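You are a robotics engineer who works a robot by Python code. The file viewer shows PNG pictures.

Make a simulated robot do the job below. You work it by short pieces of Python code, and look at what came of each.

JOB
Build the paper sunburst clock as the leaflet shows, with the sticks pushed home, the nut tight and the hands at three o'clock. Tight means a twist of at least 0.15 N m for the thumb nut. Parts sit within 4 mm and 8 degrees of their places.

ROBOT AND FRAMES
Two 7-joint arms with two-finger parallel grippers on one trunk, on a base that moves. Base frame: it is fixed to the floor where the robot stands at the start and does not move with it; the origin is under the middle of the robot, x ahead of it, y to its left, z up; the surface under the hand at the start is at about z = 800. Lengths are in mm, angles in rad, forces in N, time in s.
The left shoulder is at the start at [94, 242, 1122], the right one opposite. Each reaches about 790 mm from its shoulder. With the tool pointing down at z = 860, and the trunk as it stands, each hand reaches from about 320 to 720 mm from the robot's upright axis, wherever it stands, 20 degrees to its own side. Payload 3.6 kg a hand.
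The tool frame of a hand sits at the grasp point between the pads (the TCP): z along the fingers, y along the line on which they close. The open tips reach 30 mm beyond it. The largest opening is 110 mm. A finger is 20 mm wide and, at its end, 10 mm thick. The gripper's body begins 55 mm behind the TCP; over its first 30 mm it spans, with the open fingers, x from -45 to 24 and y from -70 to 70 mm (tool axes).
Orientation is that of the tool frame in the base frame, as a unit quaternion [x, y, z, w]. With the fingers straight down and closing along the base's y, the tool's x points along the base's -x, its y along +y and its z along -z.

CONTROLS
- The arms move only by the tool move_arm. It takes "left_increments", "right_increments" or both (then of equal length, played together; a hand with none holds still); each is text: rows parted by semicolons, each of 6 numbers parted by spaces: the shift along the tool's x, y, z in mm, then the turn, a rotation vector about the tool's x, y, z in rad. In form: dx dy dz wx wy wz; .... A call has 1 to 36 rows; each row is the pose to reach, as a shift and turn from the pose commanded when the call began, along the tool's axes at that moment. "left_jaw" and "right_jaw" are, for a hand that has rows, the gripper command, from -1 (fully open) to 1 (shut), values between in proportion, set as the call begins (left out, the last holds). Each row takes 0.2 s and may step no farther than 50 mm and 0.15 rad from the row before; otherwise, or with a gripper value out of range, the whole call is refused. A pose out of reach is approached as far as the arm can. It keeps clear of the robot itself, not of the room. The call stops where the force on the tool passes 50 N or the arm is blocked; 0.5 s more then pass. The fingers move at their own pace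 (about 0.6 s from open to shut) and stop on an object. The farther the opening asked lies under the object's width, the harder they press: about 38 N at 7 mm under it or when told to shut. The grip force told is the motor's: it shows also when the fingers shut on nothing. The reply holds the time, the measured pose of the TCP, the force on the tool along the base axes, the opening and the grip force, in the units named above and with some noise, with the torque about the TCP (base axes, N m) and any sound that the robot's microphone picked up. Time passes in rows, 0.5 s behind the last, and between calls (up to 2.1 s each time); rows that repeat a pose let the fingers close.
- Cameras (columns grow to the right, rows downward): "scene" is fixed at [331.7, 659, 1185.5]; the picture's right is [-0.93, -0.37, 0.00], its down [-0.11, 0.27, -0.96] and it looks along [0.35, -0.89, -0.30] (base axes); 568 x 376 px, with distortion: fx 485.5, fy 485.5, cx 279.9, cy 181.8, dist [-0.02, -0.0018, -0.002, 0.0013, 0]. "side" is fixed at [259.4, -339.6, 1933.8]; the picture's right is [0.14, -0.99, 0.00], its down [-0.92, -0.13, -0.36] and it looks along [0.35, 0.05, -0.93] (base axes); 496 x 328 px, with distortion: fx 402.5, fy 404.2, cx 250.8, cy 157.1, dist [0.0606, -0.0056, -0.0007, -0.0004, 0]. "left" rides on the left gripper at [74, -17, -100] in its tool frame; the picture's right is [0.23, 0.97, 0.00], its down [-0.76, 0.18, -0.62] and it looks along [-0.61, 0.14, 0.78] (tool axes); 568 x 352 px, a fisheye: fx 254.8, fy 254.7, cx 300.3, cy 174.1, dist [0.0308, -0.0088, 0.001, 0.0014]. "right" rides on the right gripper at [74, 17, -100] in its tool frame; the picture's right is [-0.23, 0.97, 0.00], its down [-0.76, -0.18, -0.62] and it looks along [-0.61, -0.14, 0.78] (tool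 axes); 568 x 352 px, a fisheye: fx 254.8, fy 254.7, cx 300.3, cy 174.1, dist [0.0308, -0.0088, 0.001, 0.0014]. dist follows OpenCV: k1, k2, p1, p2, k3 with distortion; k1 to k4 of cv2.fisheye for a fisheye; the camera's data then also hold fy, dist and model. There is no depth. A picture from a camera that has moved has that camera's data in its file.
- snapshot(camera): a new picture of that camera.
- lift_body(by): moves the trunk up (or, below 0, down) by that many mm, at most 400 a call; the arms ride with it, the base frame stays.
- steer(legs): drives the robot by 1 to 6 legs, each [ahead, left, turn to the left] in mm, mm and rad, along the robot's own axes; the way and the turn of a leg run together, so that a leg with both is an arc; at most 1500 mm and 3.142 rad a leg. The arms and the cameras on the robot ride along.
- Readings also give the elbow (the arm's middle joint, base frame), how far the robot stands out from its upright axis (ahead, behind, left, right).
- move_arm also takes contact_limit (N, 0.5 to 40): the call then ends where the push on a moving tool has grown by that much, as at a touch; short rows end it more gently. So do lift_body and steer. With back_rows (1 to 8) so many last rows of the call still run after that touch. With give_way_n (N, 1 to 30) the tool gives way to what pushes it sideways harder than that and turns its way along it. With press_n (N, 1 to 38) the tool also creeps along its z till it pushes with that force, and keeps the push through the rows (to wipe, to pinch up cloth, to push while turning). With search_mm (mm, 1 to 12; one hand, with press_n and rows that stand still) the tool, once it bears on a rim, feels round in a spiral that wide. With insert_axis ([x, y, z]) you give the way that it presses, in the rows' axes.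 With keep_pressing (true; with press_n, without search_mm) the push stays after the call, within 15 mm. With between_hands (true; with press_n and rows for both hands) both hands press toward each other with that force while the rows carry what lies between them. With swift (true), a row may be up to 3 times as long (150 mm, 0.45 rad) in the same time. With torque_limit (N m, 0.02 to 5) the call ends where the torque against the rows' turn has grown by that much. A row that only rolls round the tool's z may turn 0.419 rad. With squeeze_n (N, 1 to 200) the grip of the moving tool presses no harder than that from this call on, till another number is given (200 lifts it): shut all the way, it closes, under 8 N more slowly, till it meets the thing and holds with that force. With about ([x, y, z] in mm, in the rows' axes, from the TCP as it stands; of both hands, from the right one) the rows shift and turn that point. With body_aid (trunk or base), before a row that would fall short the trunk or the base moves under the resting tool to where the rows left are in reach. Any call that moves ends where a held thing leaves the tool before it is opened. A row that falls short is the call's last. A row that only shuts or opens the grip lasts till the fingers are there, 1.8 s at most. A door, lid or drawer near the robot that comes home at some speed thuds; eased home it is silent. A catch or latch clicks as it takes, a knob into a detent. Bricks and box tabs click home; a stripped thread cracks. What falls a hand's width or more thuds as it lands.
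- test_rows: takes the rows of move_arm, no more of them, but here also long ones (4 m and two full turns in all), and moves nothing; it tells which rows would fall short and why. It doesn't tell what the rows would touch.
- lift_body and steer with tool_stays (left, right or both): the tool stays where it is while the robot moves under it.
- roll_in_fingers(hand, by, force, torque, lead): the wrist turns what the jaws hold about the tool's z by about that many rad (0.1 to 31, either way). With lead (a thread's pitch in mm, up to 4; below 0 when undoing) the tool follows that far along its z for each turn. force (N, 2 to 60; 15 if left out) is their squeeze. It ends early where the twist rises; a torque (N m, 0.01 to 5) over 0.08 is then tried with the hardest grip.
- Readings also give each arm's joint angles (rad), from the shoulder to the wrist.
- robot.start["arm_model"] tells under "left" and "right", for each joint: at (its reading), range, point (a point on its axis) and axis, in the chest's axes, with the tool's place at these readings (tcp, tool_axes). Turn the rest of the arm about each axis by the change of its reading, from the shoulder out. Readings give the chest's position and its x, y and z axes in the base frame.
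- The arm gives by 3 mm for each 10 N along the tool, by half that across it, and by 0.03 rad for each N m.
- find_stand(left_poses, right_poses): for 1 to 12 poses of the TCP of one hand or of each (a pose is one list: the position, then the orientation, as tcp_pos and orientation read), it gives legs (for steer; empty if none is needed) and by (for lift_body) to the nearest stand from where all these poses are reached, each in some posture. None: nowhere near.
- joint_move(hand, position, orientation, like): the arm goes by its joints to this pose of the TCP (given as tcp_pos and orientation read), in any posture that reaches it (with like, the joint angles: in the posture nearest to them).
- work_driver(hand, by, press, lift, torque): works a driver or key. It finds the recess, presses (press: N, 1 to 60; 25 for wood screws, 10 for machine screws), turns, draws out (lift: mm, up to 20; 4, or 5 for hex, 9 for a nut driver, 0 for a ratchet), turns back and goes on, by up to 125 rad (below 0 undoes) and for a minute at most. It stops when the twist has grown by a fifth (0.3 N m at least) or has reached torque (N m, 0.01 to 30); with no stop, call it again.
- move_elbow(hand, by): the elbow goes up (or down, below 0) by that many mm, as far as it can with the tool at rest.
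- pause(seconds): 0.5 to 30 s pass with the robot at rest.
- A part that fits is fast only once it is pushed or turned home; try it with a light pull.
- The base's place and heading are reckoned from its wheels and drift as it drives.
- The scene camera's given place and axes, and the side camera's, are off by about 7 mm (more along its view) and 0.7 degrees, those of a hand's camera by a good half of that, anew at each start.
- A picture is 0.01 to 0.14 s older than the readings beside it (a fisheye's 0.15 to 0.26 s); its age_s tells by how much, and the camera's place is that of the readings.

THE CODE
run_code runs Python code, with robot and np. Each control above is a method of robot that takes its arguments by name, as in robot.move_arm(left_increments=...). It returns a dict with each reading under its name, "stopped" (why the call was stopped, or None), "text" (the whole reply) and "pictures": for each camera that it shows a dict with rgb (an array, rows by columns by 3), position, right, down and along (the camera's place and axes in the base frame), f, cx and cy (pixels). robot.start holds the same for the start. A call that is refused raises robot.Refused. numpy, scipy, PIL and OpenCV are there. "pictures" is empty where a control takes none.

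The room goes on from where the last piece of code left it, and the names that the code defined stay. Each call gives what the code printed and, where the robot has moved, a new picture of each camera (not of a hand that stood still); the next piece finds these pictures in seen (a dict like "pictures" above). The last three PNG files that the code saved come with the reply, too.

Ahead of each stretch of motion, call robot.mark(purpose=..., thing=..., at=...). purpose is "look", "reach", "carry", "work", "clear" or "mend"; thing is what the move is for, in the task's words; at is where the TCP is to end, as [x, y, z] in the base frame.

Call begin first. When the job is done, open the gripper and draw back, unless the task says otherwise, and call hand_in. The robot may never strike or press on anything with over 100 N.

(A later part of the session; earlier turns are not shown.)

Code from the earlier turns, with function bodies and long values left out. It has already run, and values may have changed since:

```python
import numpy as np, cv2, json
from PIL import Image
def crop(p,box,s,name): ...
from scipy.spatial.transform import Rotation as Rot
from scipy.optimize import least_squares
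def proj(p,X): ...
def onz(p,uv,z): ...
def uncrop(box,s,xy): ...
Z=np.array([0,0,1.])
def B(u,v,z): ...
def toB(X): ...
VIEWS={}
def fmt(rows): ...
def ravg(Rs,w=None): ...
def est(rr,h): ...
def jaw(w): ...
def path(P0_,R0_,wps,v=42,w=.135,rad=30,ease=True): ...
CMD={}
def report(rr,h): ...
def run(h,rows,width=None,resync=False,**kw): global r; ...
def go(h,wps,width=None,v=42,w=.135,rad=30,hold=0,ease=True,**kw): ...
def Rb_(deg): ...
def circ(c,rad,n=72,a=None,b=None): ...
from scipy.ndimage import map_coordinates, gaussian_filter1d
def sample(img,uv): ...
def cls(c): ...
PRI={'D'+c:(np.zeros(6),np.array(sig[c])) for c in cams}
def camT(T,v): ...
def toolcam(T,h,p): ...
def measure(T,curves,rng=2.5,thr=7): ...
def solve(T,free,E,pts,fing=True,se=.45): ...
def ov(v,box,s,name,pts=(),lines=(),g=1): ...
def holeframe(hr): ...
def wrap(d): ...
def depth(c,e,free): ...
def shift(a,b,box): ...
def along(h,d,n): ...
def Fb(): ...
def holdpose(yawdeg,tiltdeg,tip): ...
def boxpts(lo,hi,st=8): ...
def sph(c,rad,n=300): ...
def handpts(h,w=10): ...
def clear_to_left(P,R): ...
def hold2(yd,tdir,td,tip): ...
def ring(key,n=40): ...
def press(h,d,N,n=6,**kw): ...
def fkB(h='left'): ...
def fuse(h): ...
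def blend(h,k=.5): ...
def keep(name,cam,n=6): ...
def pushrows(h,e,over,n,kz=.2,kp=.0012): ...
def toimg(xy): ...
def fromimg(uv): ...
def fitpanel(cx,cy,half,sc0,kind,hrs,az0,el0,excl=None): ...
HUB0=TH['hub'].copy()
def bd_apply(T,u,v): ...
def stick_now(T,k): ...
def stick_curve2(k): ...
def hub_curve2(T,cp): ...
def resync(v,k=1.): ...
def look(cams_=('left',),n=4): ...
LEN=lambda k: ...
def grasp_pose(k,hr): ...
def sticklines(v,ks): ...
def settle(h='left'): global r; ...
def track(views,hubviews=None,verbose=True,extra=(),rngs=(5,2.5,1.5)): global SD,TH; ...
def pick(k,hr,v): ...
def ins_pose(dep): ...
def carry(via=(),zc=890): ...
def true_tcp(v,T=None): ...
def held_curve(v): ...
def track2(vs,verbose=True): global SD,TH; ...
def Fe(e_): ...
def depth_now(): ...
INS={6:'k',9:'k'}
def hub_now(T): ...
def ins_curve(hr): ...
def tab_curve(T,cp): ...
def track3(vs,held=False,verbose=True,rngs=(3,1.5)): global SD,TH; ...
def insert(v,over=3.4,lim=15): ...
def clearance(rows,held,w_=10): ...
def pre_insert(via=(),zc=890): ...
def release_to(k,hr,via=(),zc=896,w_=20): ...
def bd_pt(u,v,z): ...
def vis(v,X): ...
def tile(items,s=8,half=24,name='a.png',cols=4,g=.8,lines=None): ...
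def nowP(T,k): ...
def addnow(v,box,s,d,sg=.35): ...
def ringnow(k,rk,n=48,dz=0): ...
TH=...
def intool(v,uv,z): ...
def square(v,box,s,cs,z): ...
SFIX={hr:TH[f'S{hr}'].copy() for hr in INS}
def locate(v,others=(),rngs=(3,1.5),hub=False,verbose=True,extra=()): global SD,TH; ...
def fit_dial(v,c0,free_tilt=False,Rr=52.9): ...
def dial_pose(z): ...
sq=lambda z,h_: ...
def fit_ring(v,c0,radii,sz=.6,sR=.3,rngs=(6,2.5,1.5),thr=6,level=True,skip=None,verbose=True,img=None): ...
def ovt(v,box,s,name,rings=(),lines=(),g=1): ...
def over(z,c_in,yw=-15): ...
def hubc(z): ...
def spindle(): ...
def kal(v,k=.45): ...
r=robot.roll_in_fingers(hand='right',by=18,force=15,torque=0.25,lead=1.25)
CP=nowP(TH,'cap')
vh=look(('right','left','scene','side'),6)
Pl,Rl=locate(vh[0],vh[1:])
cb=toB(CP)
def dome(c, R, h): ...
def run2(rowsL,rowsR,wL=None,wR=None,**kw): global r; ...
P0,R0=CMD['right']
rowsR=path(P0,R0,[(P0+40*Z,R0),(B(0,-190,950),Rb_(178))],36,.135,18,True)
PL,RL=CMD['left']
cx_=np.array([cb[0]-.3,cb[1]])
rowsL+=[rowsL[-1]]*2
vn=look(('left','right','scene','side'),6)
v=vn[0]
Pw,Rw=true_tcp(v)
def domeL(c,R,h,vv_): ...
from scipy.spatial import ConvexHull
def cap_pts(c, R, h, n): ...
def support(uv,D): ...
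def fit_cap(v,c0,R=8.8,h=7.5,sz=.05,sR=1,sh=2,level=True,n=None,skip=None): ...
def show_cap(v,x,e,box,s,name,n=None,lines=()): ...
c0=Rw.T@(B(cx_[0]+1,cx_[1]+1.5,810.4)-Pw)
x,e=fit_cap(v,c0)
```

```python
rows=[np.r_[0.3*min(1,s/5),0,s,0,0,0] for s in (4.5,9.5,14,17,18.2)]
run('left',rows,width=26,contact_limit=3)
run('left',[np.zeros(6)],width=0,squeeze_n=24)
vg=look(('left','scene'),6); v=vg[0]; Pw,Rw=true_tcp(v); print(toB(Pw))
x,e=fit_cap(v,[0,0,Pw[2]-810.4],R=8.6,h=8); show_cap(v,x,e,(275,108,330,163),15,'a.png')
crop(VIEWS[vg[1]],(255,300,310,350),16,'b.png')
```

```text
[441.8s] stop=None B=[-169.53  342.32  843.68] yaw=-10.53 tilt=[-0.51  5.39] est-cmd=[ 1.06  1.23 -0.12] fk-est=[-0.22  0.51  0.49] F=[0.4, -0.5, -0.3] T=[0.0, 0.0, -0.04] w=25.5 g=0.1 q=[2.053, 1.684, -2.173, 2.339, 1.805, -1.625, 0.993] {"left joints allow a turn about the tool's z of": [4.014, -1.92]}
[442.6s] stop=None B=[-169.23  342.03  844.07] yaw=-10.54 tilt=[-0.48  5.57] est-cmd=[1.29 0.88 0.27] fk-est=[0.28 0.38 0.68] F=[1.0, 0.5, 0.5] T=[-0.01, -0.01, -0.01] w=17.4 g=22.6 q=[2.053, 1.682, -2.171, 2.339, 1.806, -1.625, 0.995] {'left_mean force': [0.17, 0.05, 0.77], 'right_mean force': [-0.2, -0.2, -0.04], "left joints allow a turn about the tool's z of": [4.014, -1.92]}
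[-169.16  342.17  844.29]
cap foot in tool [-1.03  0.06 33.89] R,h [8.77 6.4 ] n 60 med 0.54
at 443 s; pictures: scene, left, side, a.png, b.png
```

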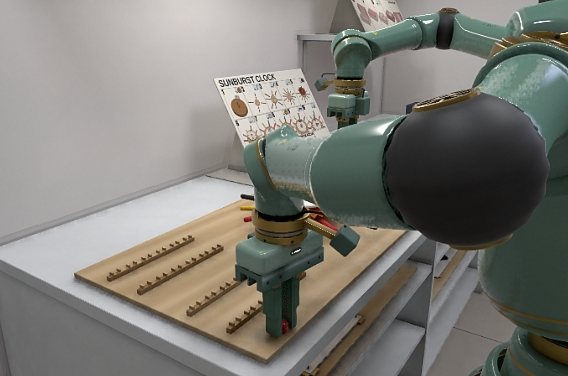

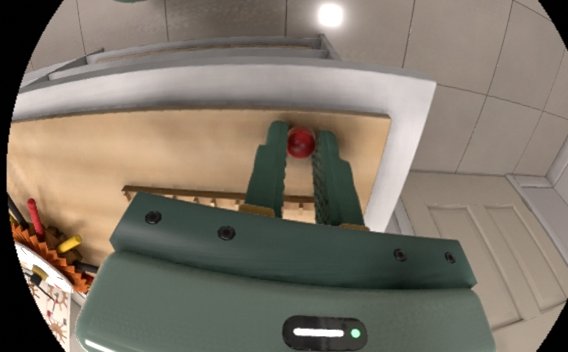

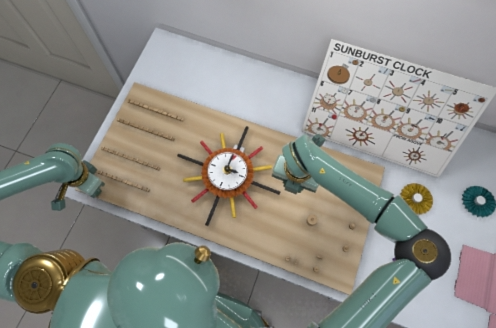

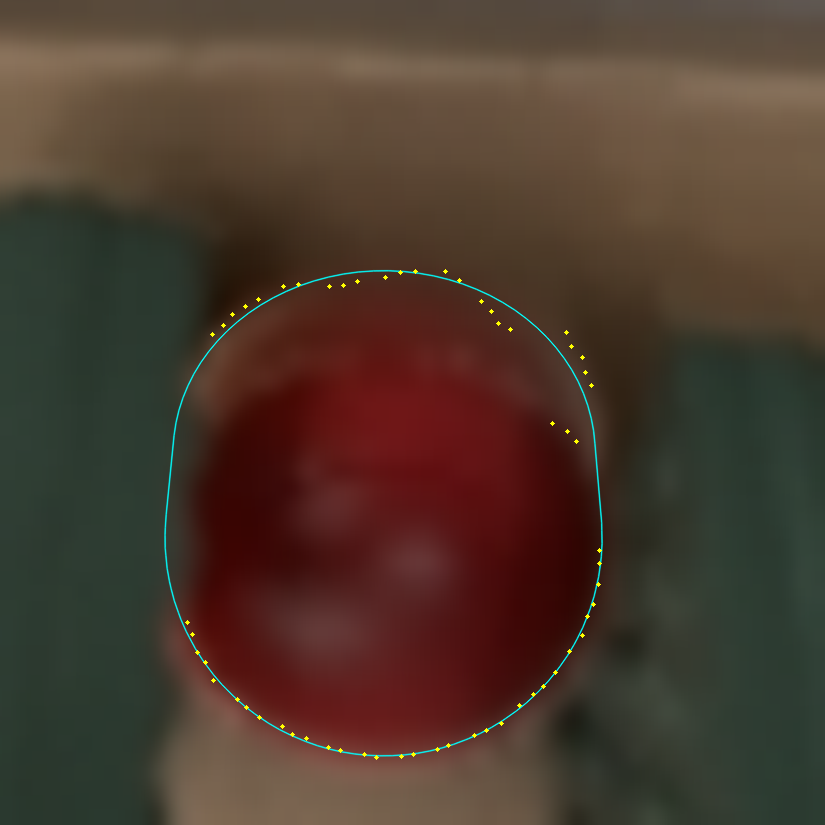

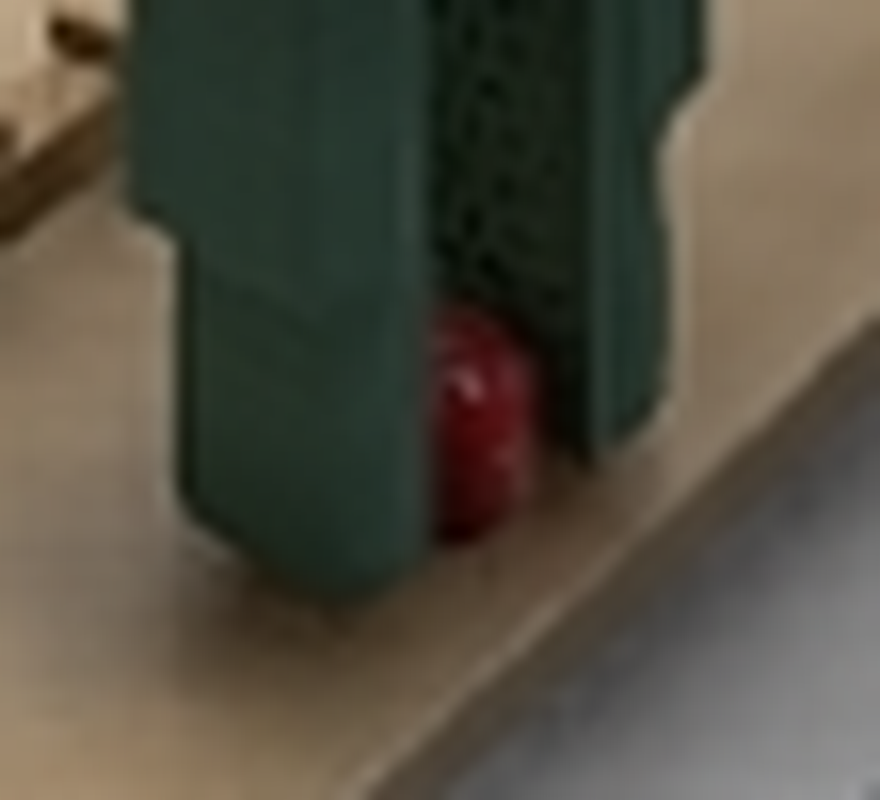

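```python
kal(vg[0],.5)
CC=np.array([-0.5,0.05,33.6])
P0,R0=CMD['left']
Pt,Rt=over(891+4.5,CC,-10)
wps=[(P0+np.array([0,0,55.]),R0),(Pt+np.array([0,0,16.]),Rt),(Pt,Rt)]
rows=path(P0,R0,wps,42,.135,35,True)
print([np.round(toB(P0+R0@q[:3]),0).tolist() for q in rows])
t_=robot.test_rows(left_increments=fmt(rows))['text']; print(t_[:260]); assert t_.startswith('every')
robot.mark(purpose='carry',thing='red cap',at=[float(a) for a in over(885,CC,-10)[0]])
go('left',wps,v=42,rad=35,hold=2)
vh=look(('left','right','scene','side'),8); v=vh[0]
Pl,Rl=locate(vh[0],vh[1:])
print('spindle pts in tool',[np.round(Rl.T@(hubc(z)-Pl),2) for z in (891,878,865)])
cd,nd,ad=fit_dial(v,Rl.T@(hubc(863.8)-Pl))
x,e=fit_cap(v,CC,R=8.8,h=7.5); show_cap(v,x,e,(272,95,332,163),13,'a.png',lines=spindle()+[circ(hubc(883.8),8),circ(hubc(872.3),12.5)])
ov(vh[1],(85,130,145,195),13,'b.png',lines=spindle())
ov(vh[2],(280,155,330,205),17,'c.png',lines=spindle()[:1])
```

```text
[[-170.0, 342.0, 865.0], [-162.0, 325.0, 899.0], [-144.0, 289.0, 906.0], [-125.0, 252.0, 911.0], [-107.0, 215.0, 916.0], [-89.0, 178.0, 921.0], [-70.0, 141.0, 926.0], [-52.0, 103.0, 931.0], [-33.0, 66.0, 936.0], [-15.0, 29.0, 941.0], [-2.0, 3.0, 941.0], [0.0, -2.0, 929.0]]
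every row is in reach
[445.5s] stop=None B=[ -1.72  -1.17 929.2 ] yaw=-10.51 tilt=[-1.27  6.67] est-cmd=[-1.83  1.05  0.1 ] fk-est=[-0.07 -1.11  0.07] F=[1.2, -0.5, 0.6] T=[-0.02, 0.01, 0.02] w=17.4 g=22.4 q=[2.021, 0.339, -1.869, 1.712, 2.246, -1.585, 1.6] {'left_mean force': [0.53, -0.17, -0.61], 'right_mean force': [0.0, 0.09, -0.01], "left joints allow a turn about the tool's z of": [5.236, -1.92]}
hub 0.48 -2.24 -12.3 N [ 0.12  1.1  -0.4 ] +- [0.29 0.29 0.31] tcp [ -1.02  -1.41 930.24] yaw -10.46 tilt [-1.98  6.82] n 113
spindle pts in tool [array([-1.78, -0.02, 39.23]), array([-1.85,  0.03, 52.23]), array([-1.92,  0.09, 65.23])]
dial in tool [-1.4   0.16 66.53] tilt vs level [0.5  1.77] n 82 rms 0.07837087407409142 12 at 172.12 (marks -1.45)
cap foot in tool [-0.38 -0.11 33.6 ] R,h [8.64 8.14] n 48 med 0.6
at 446 s; pictures: scene, left, side, a.png, b.png, c.png
```

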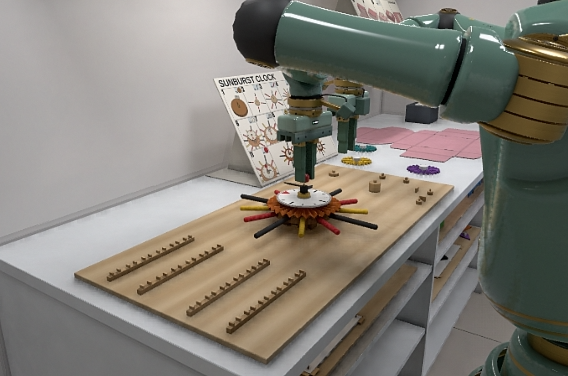

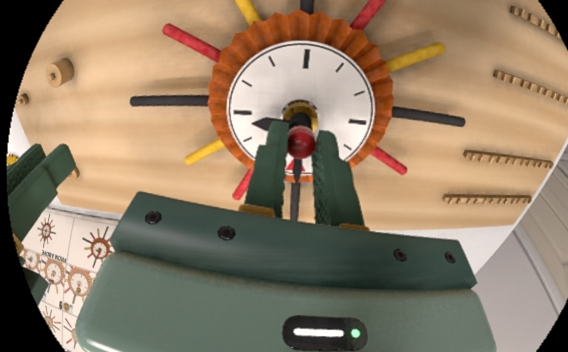

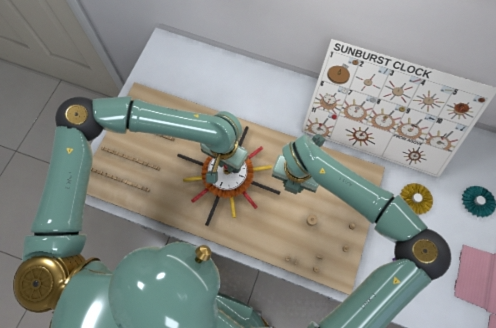

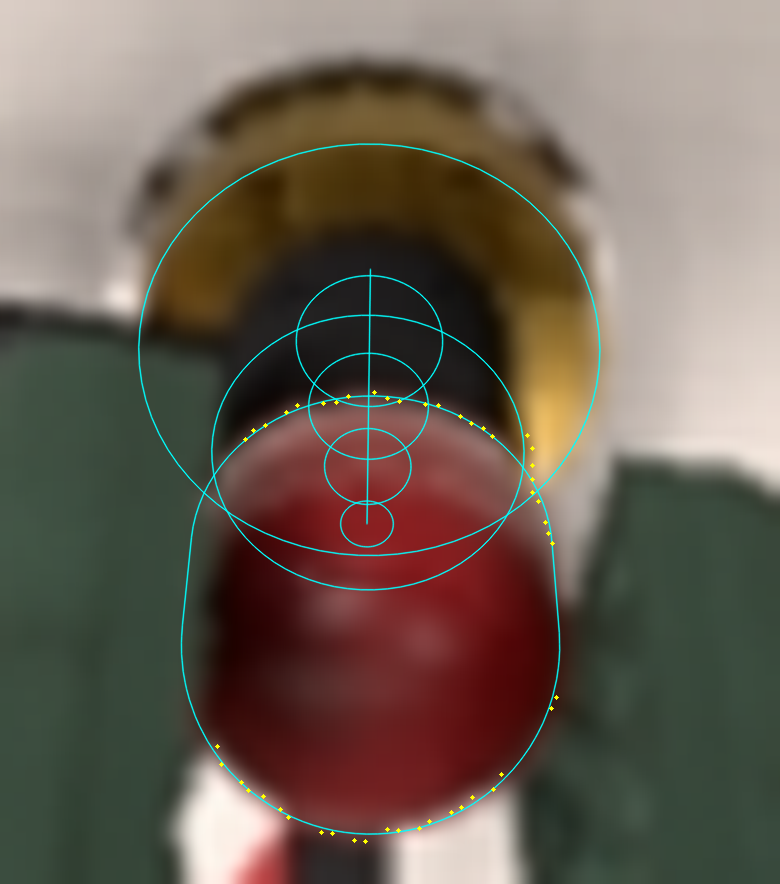

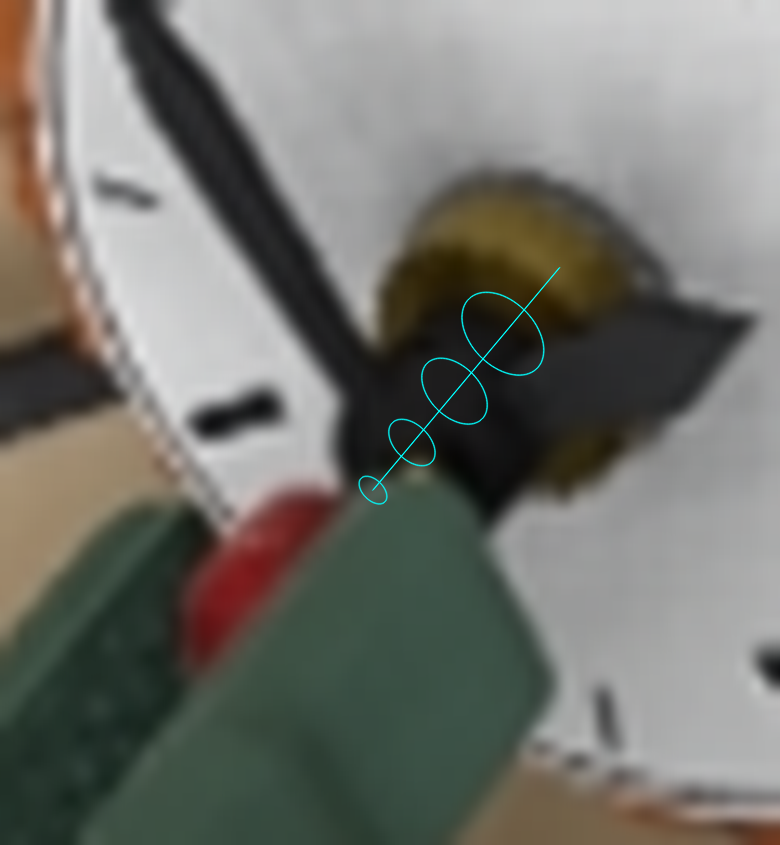

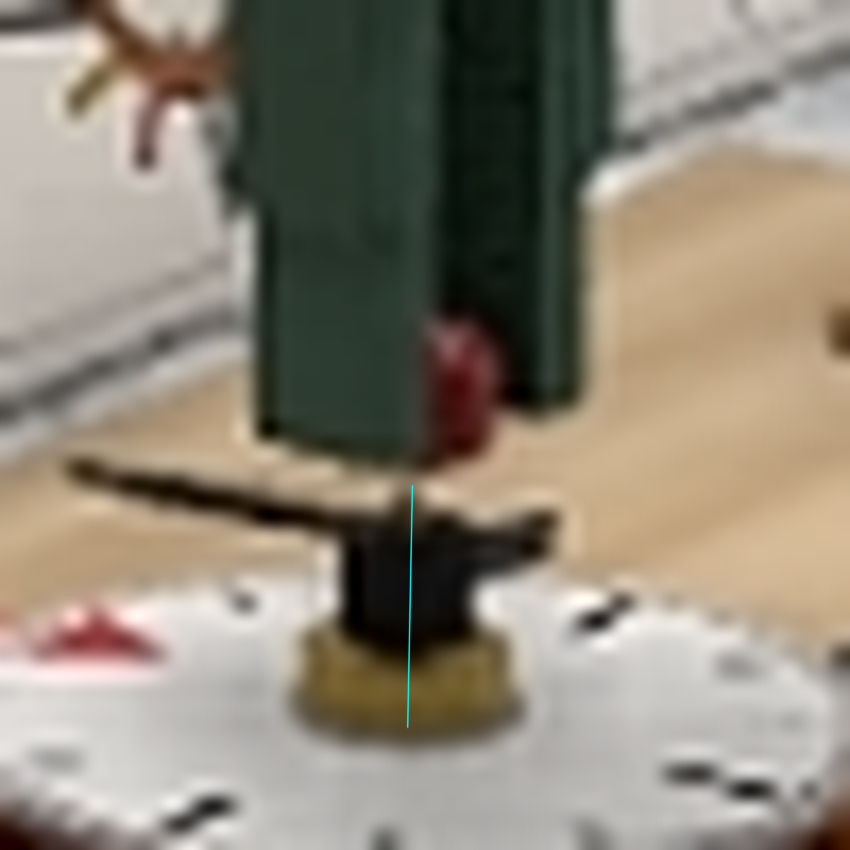

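```python
CC=np.array([-0.4,-0.05,33.6])
P0,R0=CMD['left']; dz=Rl.T@(-Z)
off=np.array([-1.05,0.05,0])
rows=[np.r_[off+dz*s,0,0,0] for s in (1.8,3.5,4.8,6,7,8,9,10,11,11.8,12.6,13.4,14.2,15,15.8)]
run('left',rows,contact_limit=4)
vh=look(('left','right','scene','side'),8); v=vh[0]
Pl,Rl=locate(vh[0],vh[1:])
print('spindle pts in tool',[np.round(Rl.T@(hubc(z)-Pl),2) for z in (891,884,865)])
cd,nd,ad=fit_dial(v,Rl.T@(hubc(863.8)-Pl))
x,e=fit_cap(v,CC,R=8.7,h=8); show_cap(v,x,e,(272,95,332,163),13,'a.png',lines=spindle()+[circ(hubc(883.8),8),circ(hubc(872.3),12.5)])
ov(vh[1],(85,130,145,195),13,'b.png')
ov(vh[2],(280,155,330,205),17,'c.png',lines=spindle()[:1])
```

```text
[448.1s] stop=stopped in row 10 (left hand): the force on the tool changed by as much as was asked; the commanded pose now lies on the row's line, as far along as the tool got B=[  1.01  -0.77 919.74] yaw=-10.48 tilt=[-0.35  7.62] est-cmd=[0. 0. 0.] fk-est=[-1.24 -1.    0.68] F=[-0.7, -0.1, -1.7] T=[0.0, 0.03, 0.0] w=17.4 g=22.3 q=[2.002, 0.337, -1.874, 1.705, 2.224, -1.573, 1.593] {"left joints allow a turn about the tool's z of": [5.236, -1.92], 'heard': 'snap', 'stopped in row 10 (left hand)': "the force on the tool changed by as much as was asked; the commanded pose now lies on the row's line, as far along as the tool got"}
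hub 0.43 -2.05 -11.0 N [-0.05  0.27 -0.95] +- [0.28 0.28 0.31] tcp [  0.35  -1.28 920.91] yaw -10.40 tilt [-2.23  7.64] n 106
spindle pts in tool [array([-0.34, -0.25, 29.91]), array([-0.38, -0.22, 36.91]), array([-0.5 , -0.12, 55.91])]
dial in tool [-0.07 -0.02 57.17] tilt vs level [-0.14  2.01] n 86 rms 0.07439714914726932 12 at 172.04 (marks -1.36)
cap foot in tool [-0.87  0.05 33.6 ] R,h [9.02 6.61] n 44 med 0.67
at 448 s; pictures: scene, left, side, a.png, b.png, c.png
```

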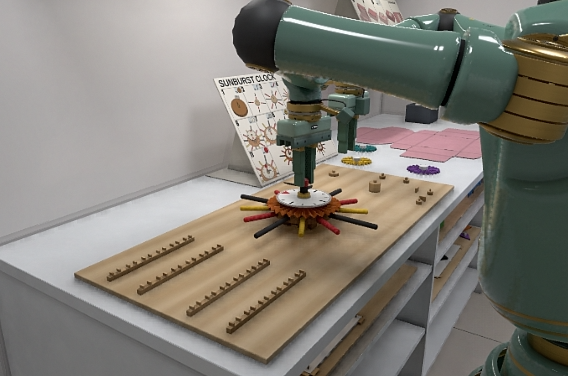

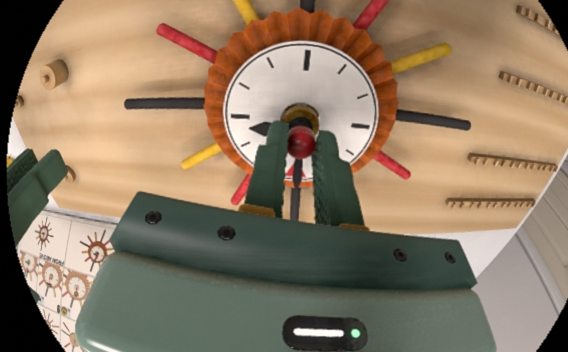

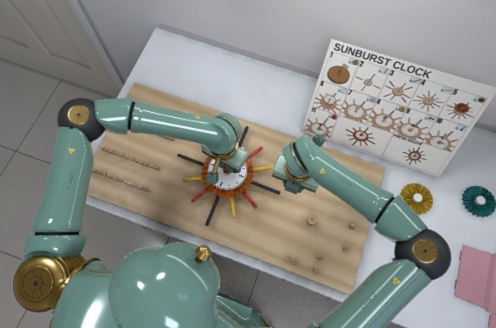

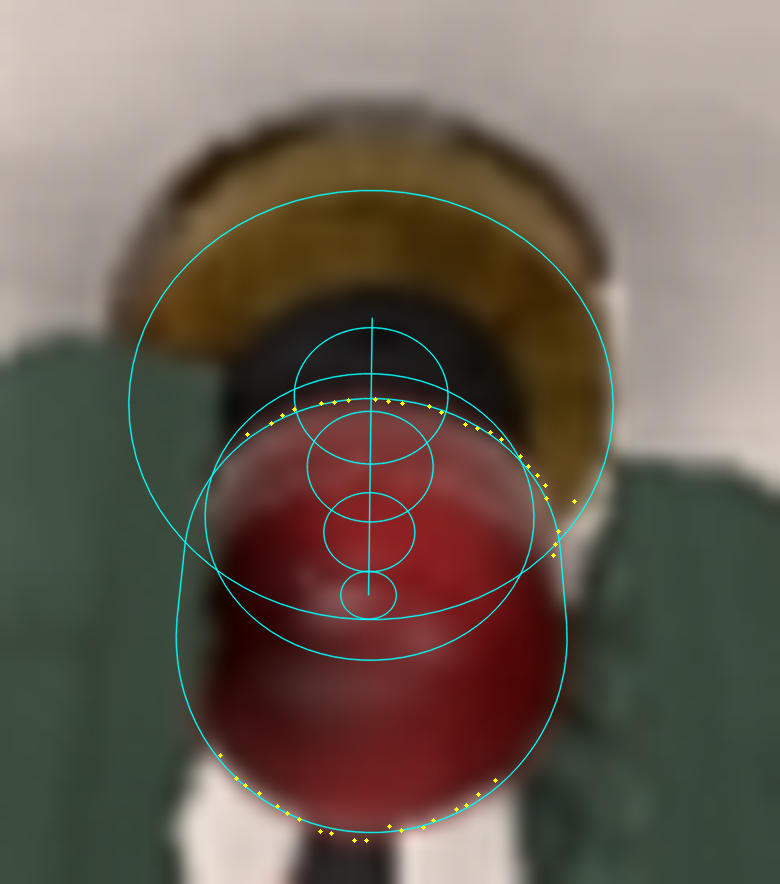

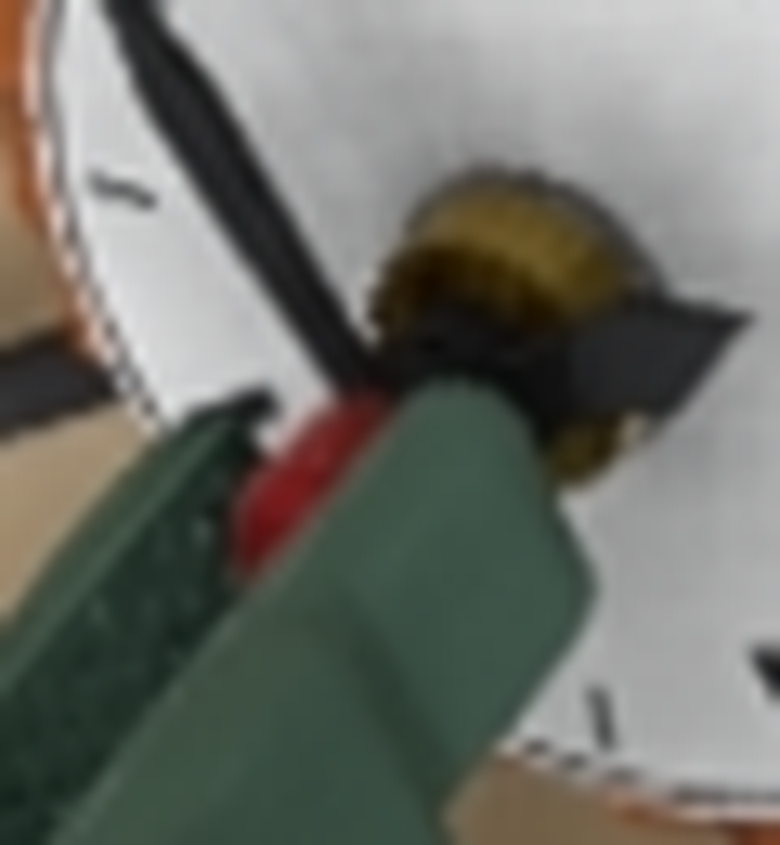

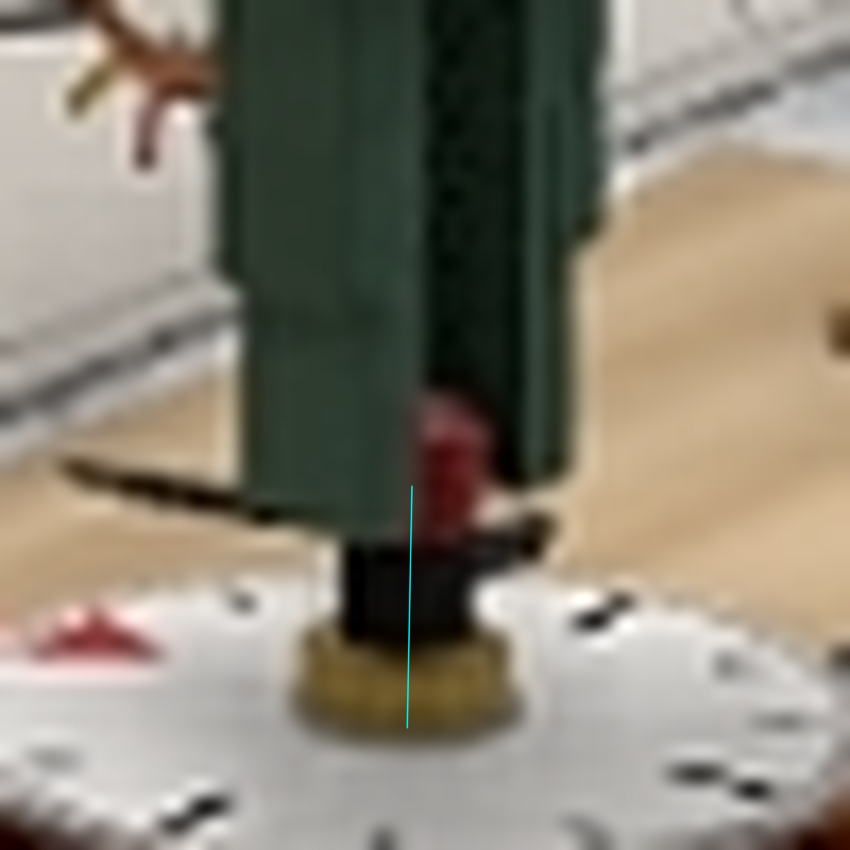

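```python
P0,R0=CMD['left']; dz=R0.T@(-Z)
robot.mark(purpose='work',thing='red cap',at=[float(a) for a in P0-1.5*Z])
rows=[np.r_[dz*s,0,0,0] for s in (.7,1.4,2.1,2.8,3.5,4.2)]
run('left',rows,contact_limit=6)
vq=look(('left',),6); cd2,nd,ad=fit_dial(vq[0],cd)
P0,R0=CMD['left']
robot.mark(purpose='clear',thing='red cap',at=[float(a) for a in P0+40*Z])
run('left',[np.zeros(6)]*2,width=32)
vh=look(('left','right','scene','side'),8); v=vh[0]
cd,nd,ad=fit_dial(v,cd2)
crop(VIEWS[v],(250,85,350,195),8,'a.png')
ov(vh[2],(280,155,330,205),17,'c.png')
```

```text
[449.5s] stop=stopped in row 5 (left hand): the force on the tool changed by as much as was asked; the commanded pose now lies on the row's line, as far along as the tool got B=[  0.93  -0.65 919.64] yaw=-10.48 tilt=[-0.43  7.65] est-cmd=[0. 0. 0.] fk-est=[-0.65 -1.15  1.11] F=[-1.5, 0.2, 2.1] T=[0.02, 0.04, 0.01] w=17.4 g=22.4 q=[2.002, 0.337, -1.874, 1.703, 2.224, -1.573, 1.593] {"left joints allow a turn about the tool's z of": [5.236, -1.92], 'stopped in row 5 (left hand)': "the force on the tool changed by as much as was asked; the commanded pose now lies on the row's line, as far along as the tool got"}
dial in tool [-0.11  0.01 57.13] tilt vs level [0.04 1.06] n 86 rms 0.07096846897032397 12 at 172.09 (marks -1.28)
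[450.1s] stop=None B=[  1.    -0.58 919.55] yaw=-10.55 tilt=[0.16 9.15] est-cmd=[ 0.08  0.05 -0.09] fk-est=[-0.66 -0.6   1.  ] F=[-0.5, 0.3, -0.1] T=[0.01, -0.03, 0.01] w=32.0 g=0.0 q=[2.002, 0.339, -1.874, 1.705, 2.224, -1.573, 1.593] {'left_mean force': [-0.24, 0.25, 0.04], 'right_mean force': [0.0, -0.09, 0.3], "left joints allow a turn about the tool's z of": [5.236, -1.92]}
dial in tool [ 0.01 -1.   56.36] tilt vs level [0.13 1.37] n 79 rms 0.08065201391823425 12 at 171.75 (marks -1.83)
at 450 s; pictures: scene, left, side, a.png, c.png
```

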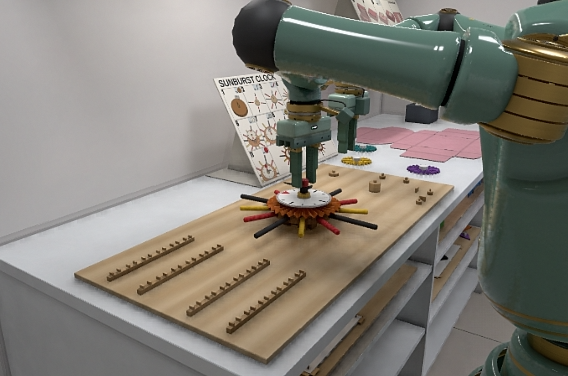

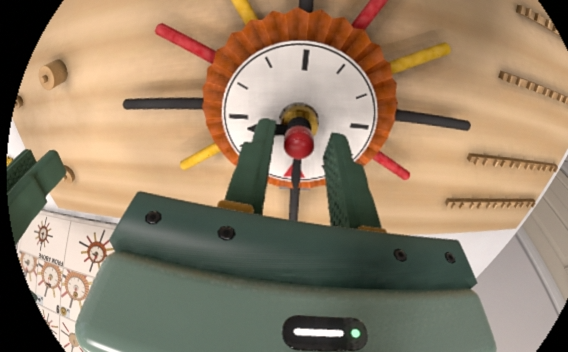

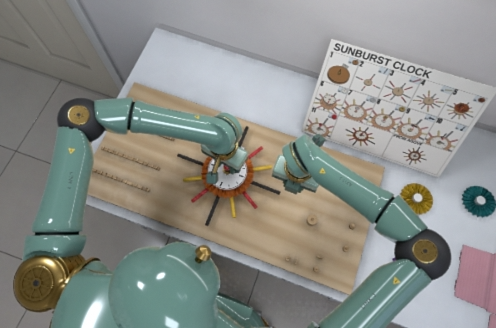

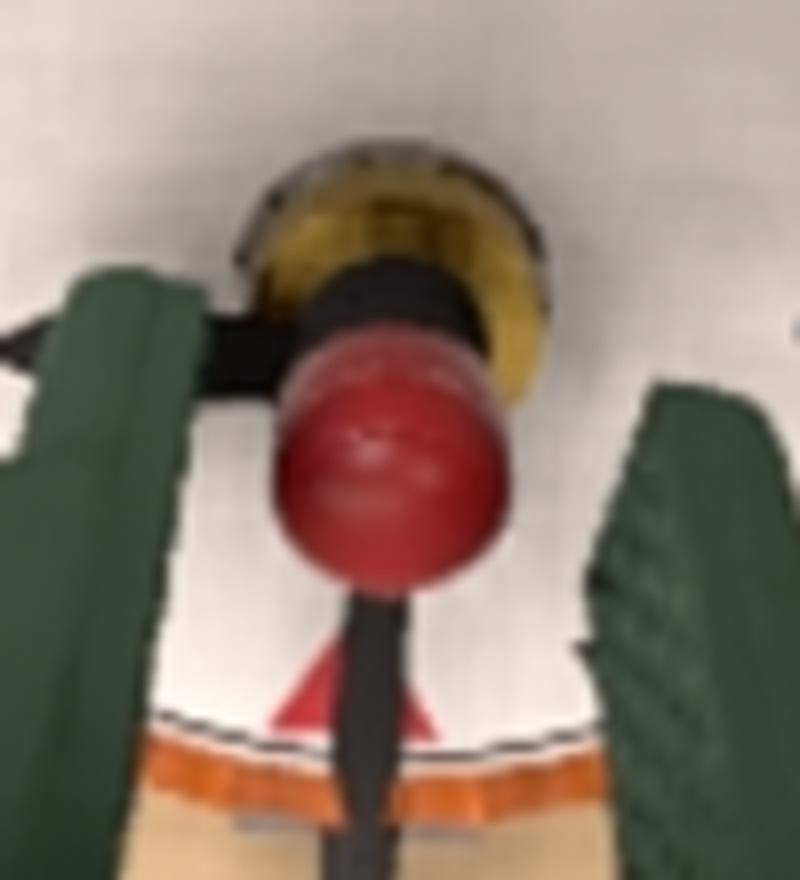

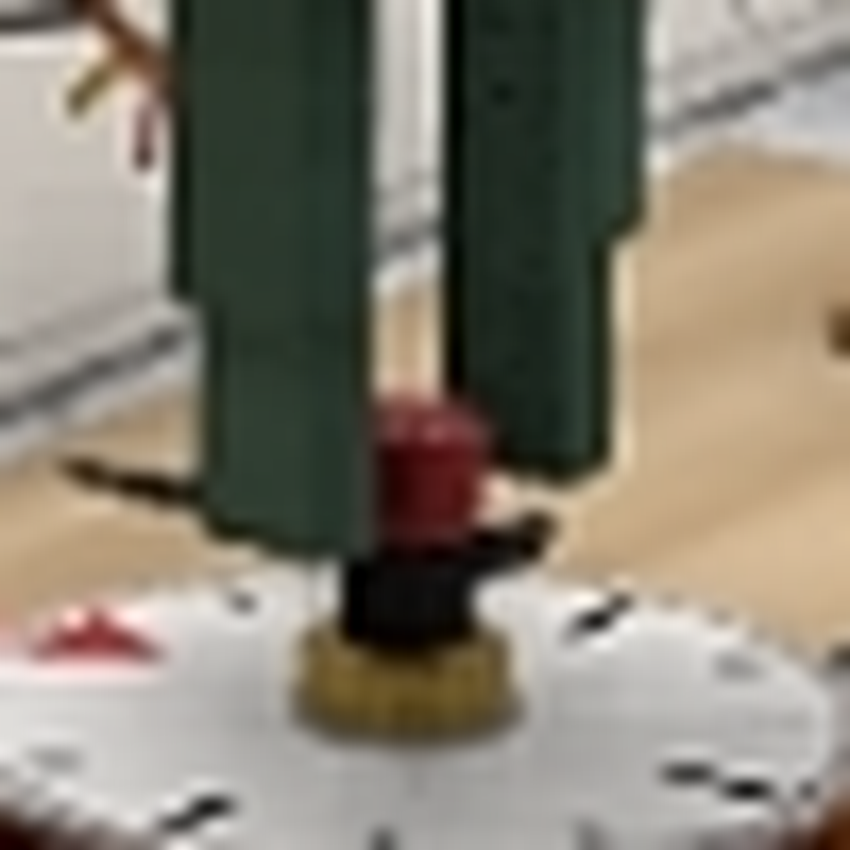

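```python
P0,R0=CMD['left']
end=B(20,200,965)
robot.mark(purpose='clear',thing='red cap',at=[float(a) for a in end])
go('left',[(P0+48*Z,R0),(end,Rb_(-10))],v=36,rad=18,hold=2)
vf=look(('left','right','scene','side'),10)
crop(VIEWS[vf[3]],(165,112,295,238),7.5,'a.png')
crop(VIEWS[vf[2]],(230,160,390,250),8,'b.png')
crop(VIEWS[vf[1]],(40,0,290,240),4,'c.png')
```

```text
[452.3s] stop=None B=[ 19.56 199.36 964.77] yaw=-9.68 tilt=[-4.59 -3.45] est-cmd=[-0.57 -0.53 -0.23] fk-est=[-0.95 -0.33 -0.12] F=[-0.5, 1.2, -0.9] T=[0.0, 0.03, -0.05] w=32.0 g=0.2 q=[2.1, 0.874, -1.878, 1.817, 2.295, -1.758, 1.278] {'left_mean force': [-0.08, 0.84, 0.17], 'right_mean force': [0.05, 0.19, -0.02], "left joints allow a turn about the tool's z of": [4.887, -2.094]}
at 452 s; pictures: scene, left, side, a.png, b.png, c.png
```

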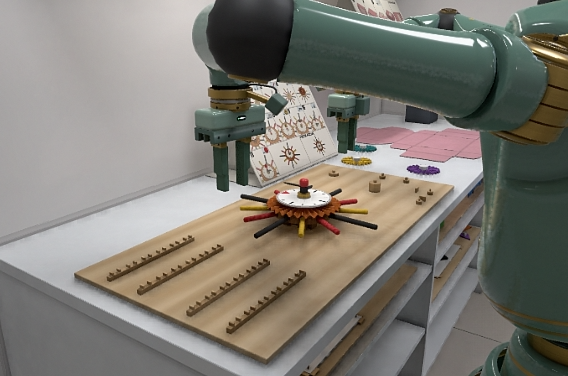

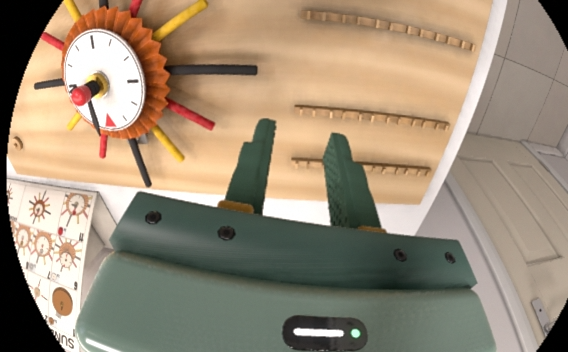

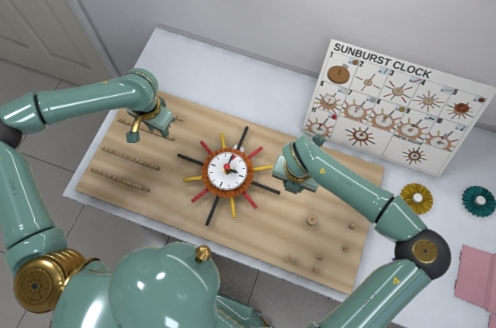

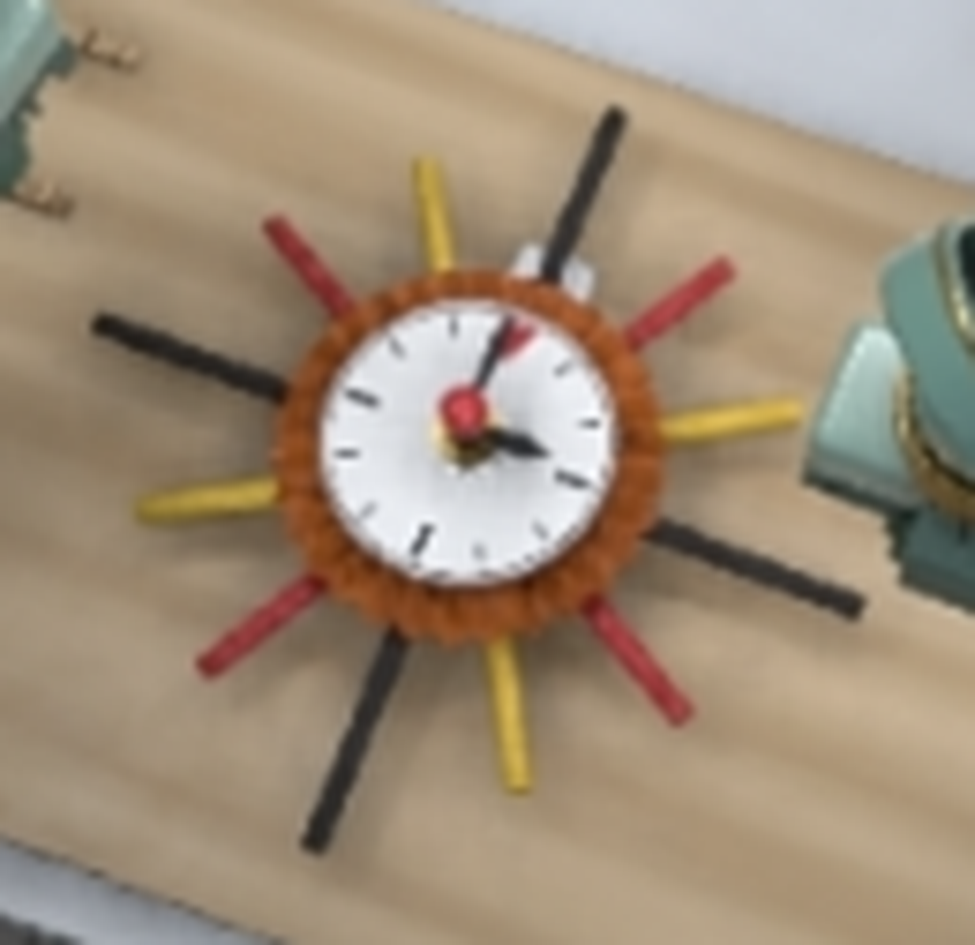

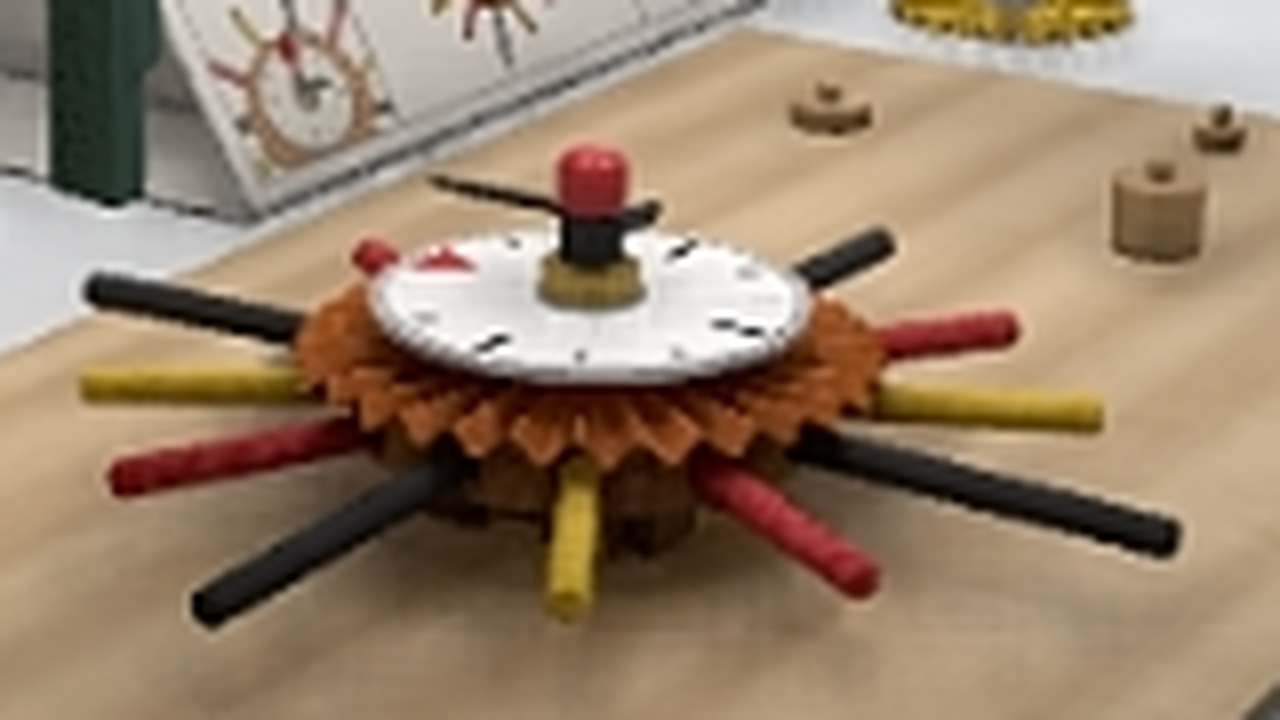

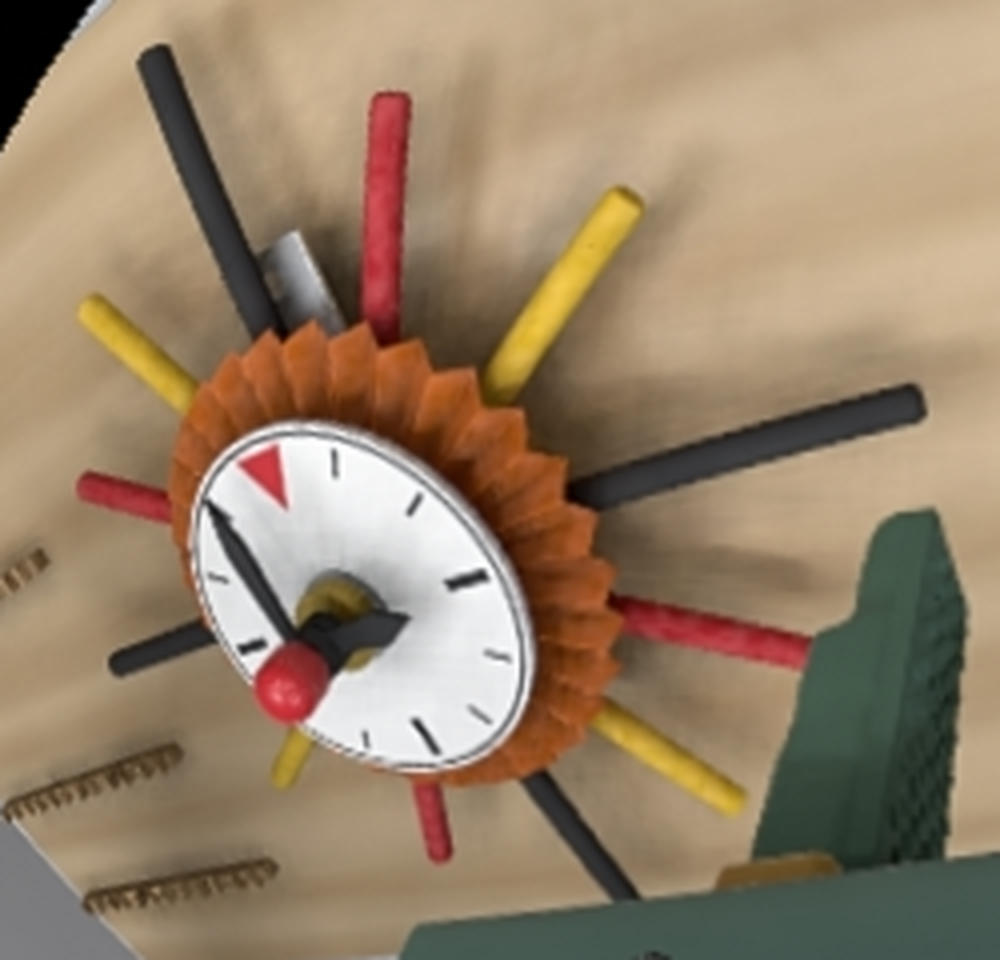

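```python
import copy
TH0=copy.deepcopy(TH)
for vv_ in vf[:2]: PRI['N'+vv_]=(np.zeros(6),np.array([.8]*3+[.002]*3))
PRI['hd']=(TH['hd'].copy(),np.array([.7,.7,.01]))
for hr in INS: PRI[f'S{hr}']=(np.r_[35.,SFIX[hr][1:]],np.array([4.,.01,.01]))
cv_=[(w_,ins_curve(hr),col) for w_ in vf for hr,col in INS.items()]
for rng in (3,2,1.5):
    E=measure(TH,[x_ for x_ in cv_ if x_[0][0] in 'lr'],rng)+measure(TH,[x_ for x_ in cv_ if x_[0][0]=='s'],min(rng,2))
    TH,SD,rs=solve(TH,['hd','N'+vf[0],'N'+vf[1]]+[f'S{hr}' for hr in INS],E,[],fing=False,se=.45*max(1,rng/2))
u_,w_,an=hub_now(TH); TH['hub']=np.array([u_,w_,HUB0[2],HUB0[3],HUB0[4],an])
print('hub',u_,w_,np.degrees(an))
for hr in sorted(INS): print(hr,INS[hr],'r0 %.1f +- %.1f'%(TH[f'S{hr}'][0],SD[f'S{hr}'][0]),'angles deg',np.degrees(TH[f'S{hr}'][1:]).round(1))
q=camT(TH,vf[1]); c_=toB(hubc(880))
for nm,xy,z in (('minute',(207,498),884),('hour',(409,618),878),('dial 12',(286,512),863.8),('dial 3',(466,582),863.8)):
    X=toB(onz(q,uncrop((40,0),4,xy),z)); print(nm,'r %.1f'%np.hypot(*(X-c_)[:2]),'clockwise from hub 12: %.1f'%(-np.degrees(np.arctan2(X[1]-c_[1],X[0]-c_[0])-an)))
a=Image.fromarray(np.uint8(VIEWS['side0']['rgb'])); b=Image.fromarray(np.uint8(VIEWS[vf[3]]['rgb']))
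s=Image.new('RGB',(992,328)); s.paste(a,(0,0)); s.paste(b,(496,0)); s.resize((1488,492),Image.LANCZOS).save('a.png')
```

```text
hub 1.1626571618367638 -2.505883329306392 -0.6106404988738119
1 r r0 34.1 +- 0.3 angles deg [ 0.2 -2.1]
2 y r0 33.9 +- 0.3 angles deg [ 1.  -2.1]
3 k r0 34.8 +- 0.4 angles deg [-0.6 -1.8]
4 r r0 33.8 +- 0.6 angles deg [-0.2 -2. ]
5 y r0 33.7 +- 0.3 angles deg [-0.3 -2.3]
6 k r0 34.0 +- 0.4 angles deg [ 0.3 -2.1]
7 r r0 33.6 +- 0.5 angles deg [ 0.2 -2.3]
8 y r0 34.3 +- 0.5 angles deg [-1.4 -2.1]
9 k r0 34.3 +- 0.3 angles deg [-1.2 -1.9]
10 r r0 34.0 +- 0.3 angles deg [-0.3 -1.9]
11 y r0 34.0 +- 0.3 angles deg [ 0.3 -2.1]
12 k r0 34.1 +- 0.4 angles deg [ 0.4 -1.9]
minute r 48.8 clockwise from hub 12: 1.8
hour r 34.2 clockwise from hub 12: 90.2
dial 12 r 32.6 clockwise from hub 12: 3.1
dial 3 r 43.7 clockwise from hub 12: 92.3
at 452 s; pictures: a.png
```

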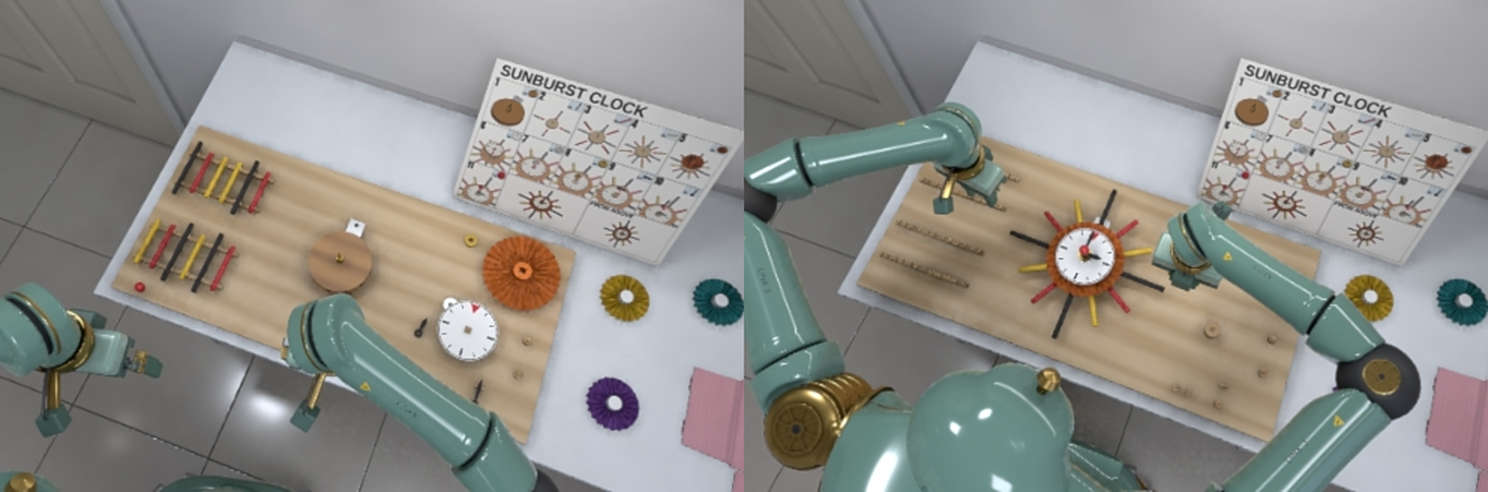

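```python
PL,RL=CMD['left']; PR,RR=CMD['right']
eL=B(10,245,1005); eR=B(0,-250,1000)
rowsL=path(PL,RL,[(eL,RL)],30,.135,20,True); rowsR=path(PR,RR,[(eR,RR)],30,.135,20,True)
robot.mark(purpose='clear',thing='sunburst clock',at=[float(a) for a in eR])
run2(rowsL,rowsR,wL=100,wR=100)
vz=look(('scene','side'),8)
crop(VIEWS[vz[1]],(165,112,295,238),7,'a.png')
crop(VIEWS[vz[0]],(230,160,390,250),7,'b.png')
print(r.get('heard'))
```

```text
every row is in reach
[453.7s] stop=None B=[   8.35  245.28 1005.14] yaw=-9.58 tilt=[-6.66 -2.69] est-cmd=[-1.55  0.62  0.14] fk-est=[-0.59 -0.46  0.11] F=[-0.1, -0.5, 0.4] T=[0.02, 0.03, 0.02] w=99.7 g=0.2 q=[2.204, 0.991, -1.878, 1.822, 2.41, -1.894, 1.234] {"left joints allow a turn about the tool's z of": [4.887, -2.094], "right joints allow a turn about the tool's z of": [2.967, -3.491]}
[453.7s] stop=None B=[  -0.99 -248.68 1000.49] yaw=178.21 tilt=[-0.84 -0.44] est-cmd=[-0.69  1.5   0.49] fk-est=[-0.61 -0.6  -0.35] F=[-0.8, 0.0, 0.4] T=[0.0, 0.01, 0.01] w=99.7 g=0.1 q=[2.194, 0.74, -1.871, 1.871, -1.84, 1.773, 0.552] {"left joints allow a turn about the tool's z of": [4.887, -2.094], "right joints allow a turn about the tool's z of": [2.967, -3.491]}
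None
at 454 s; pictures: scene, right, left, side, a.png, b.png
```

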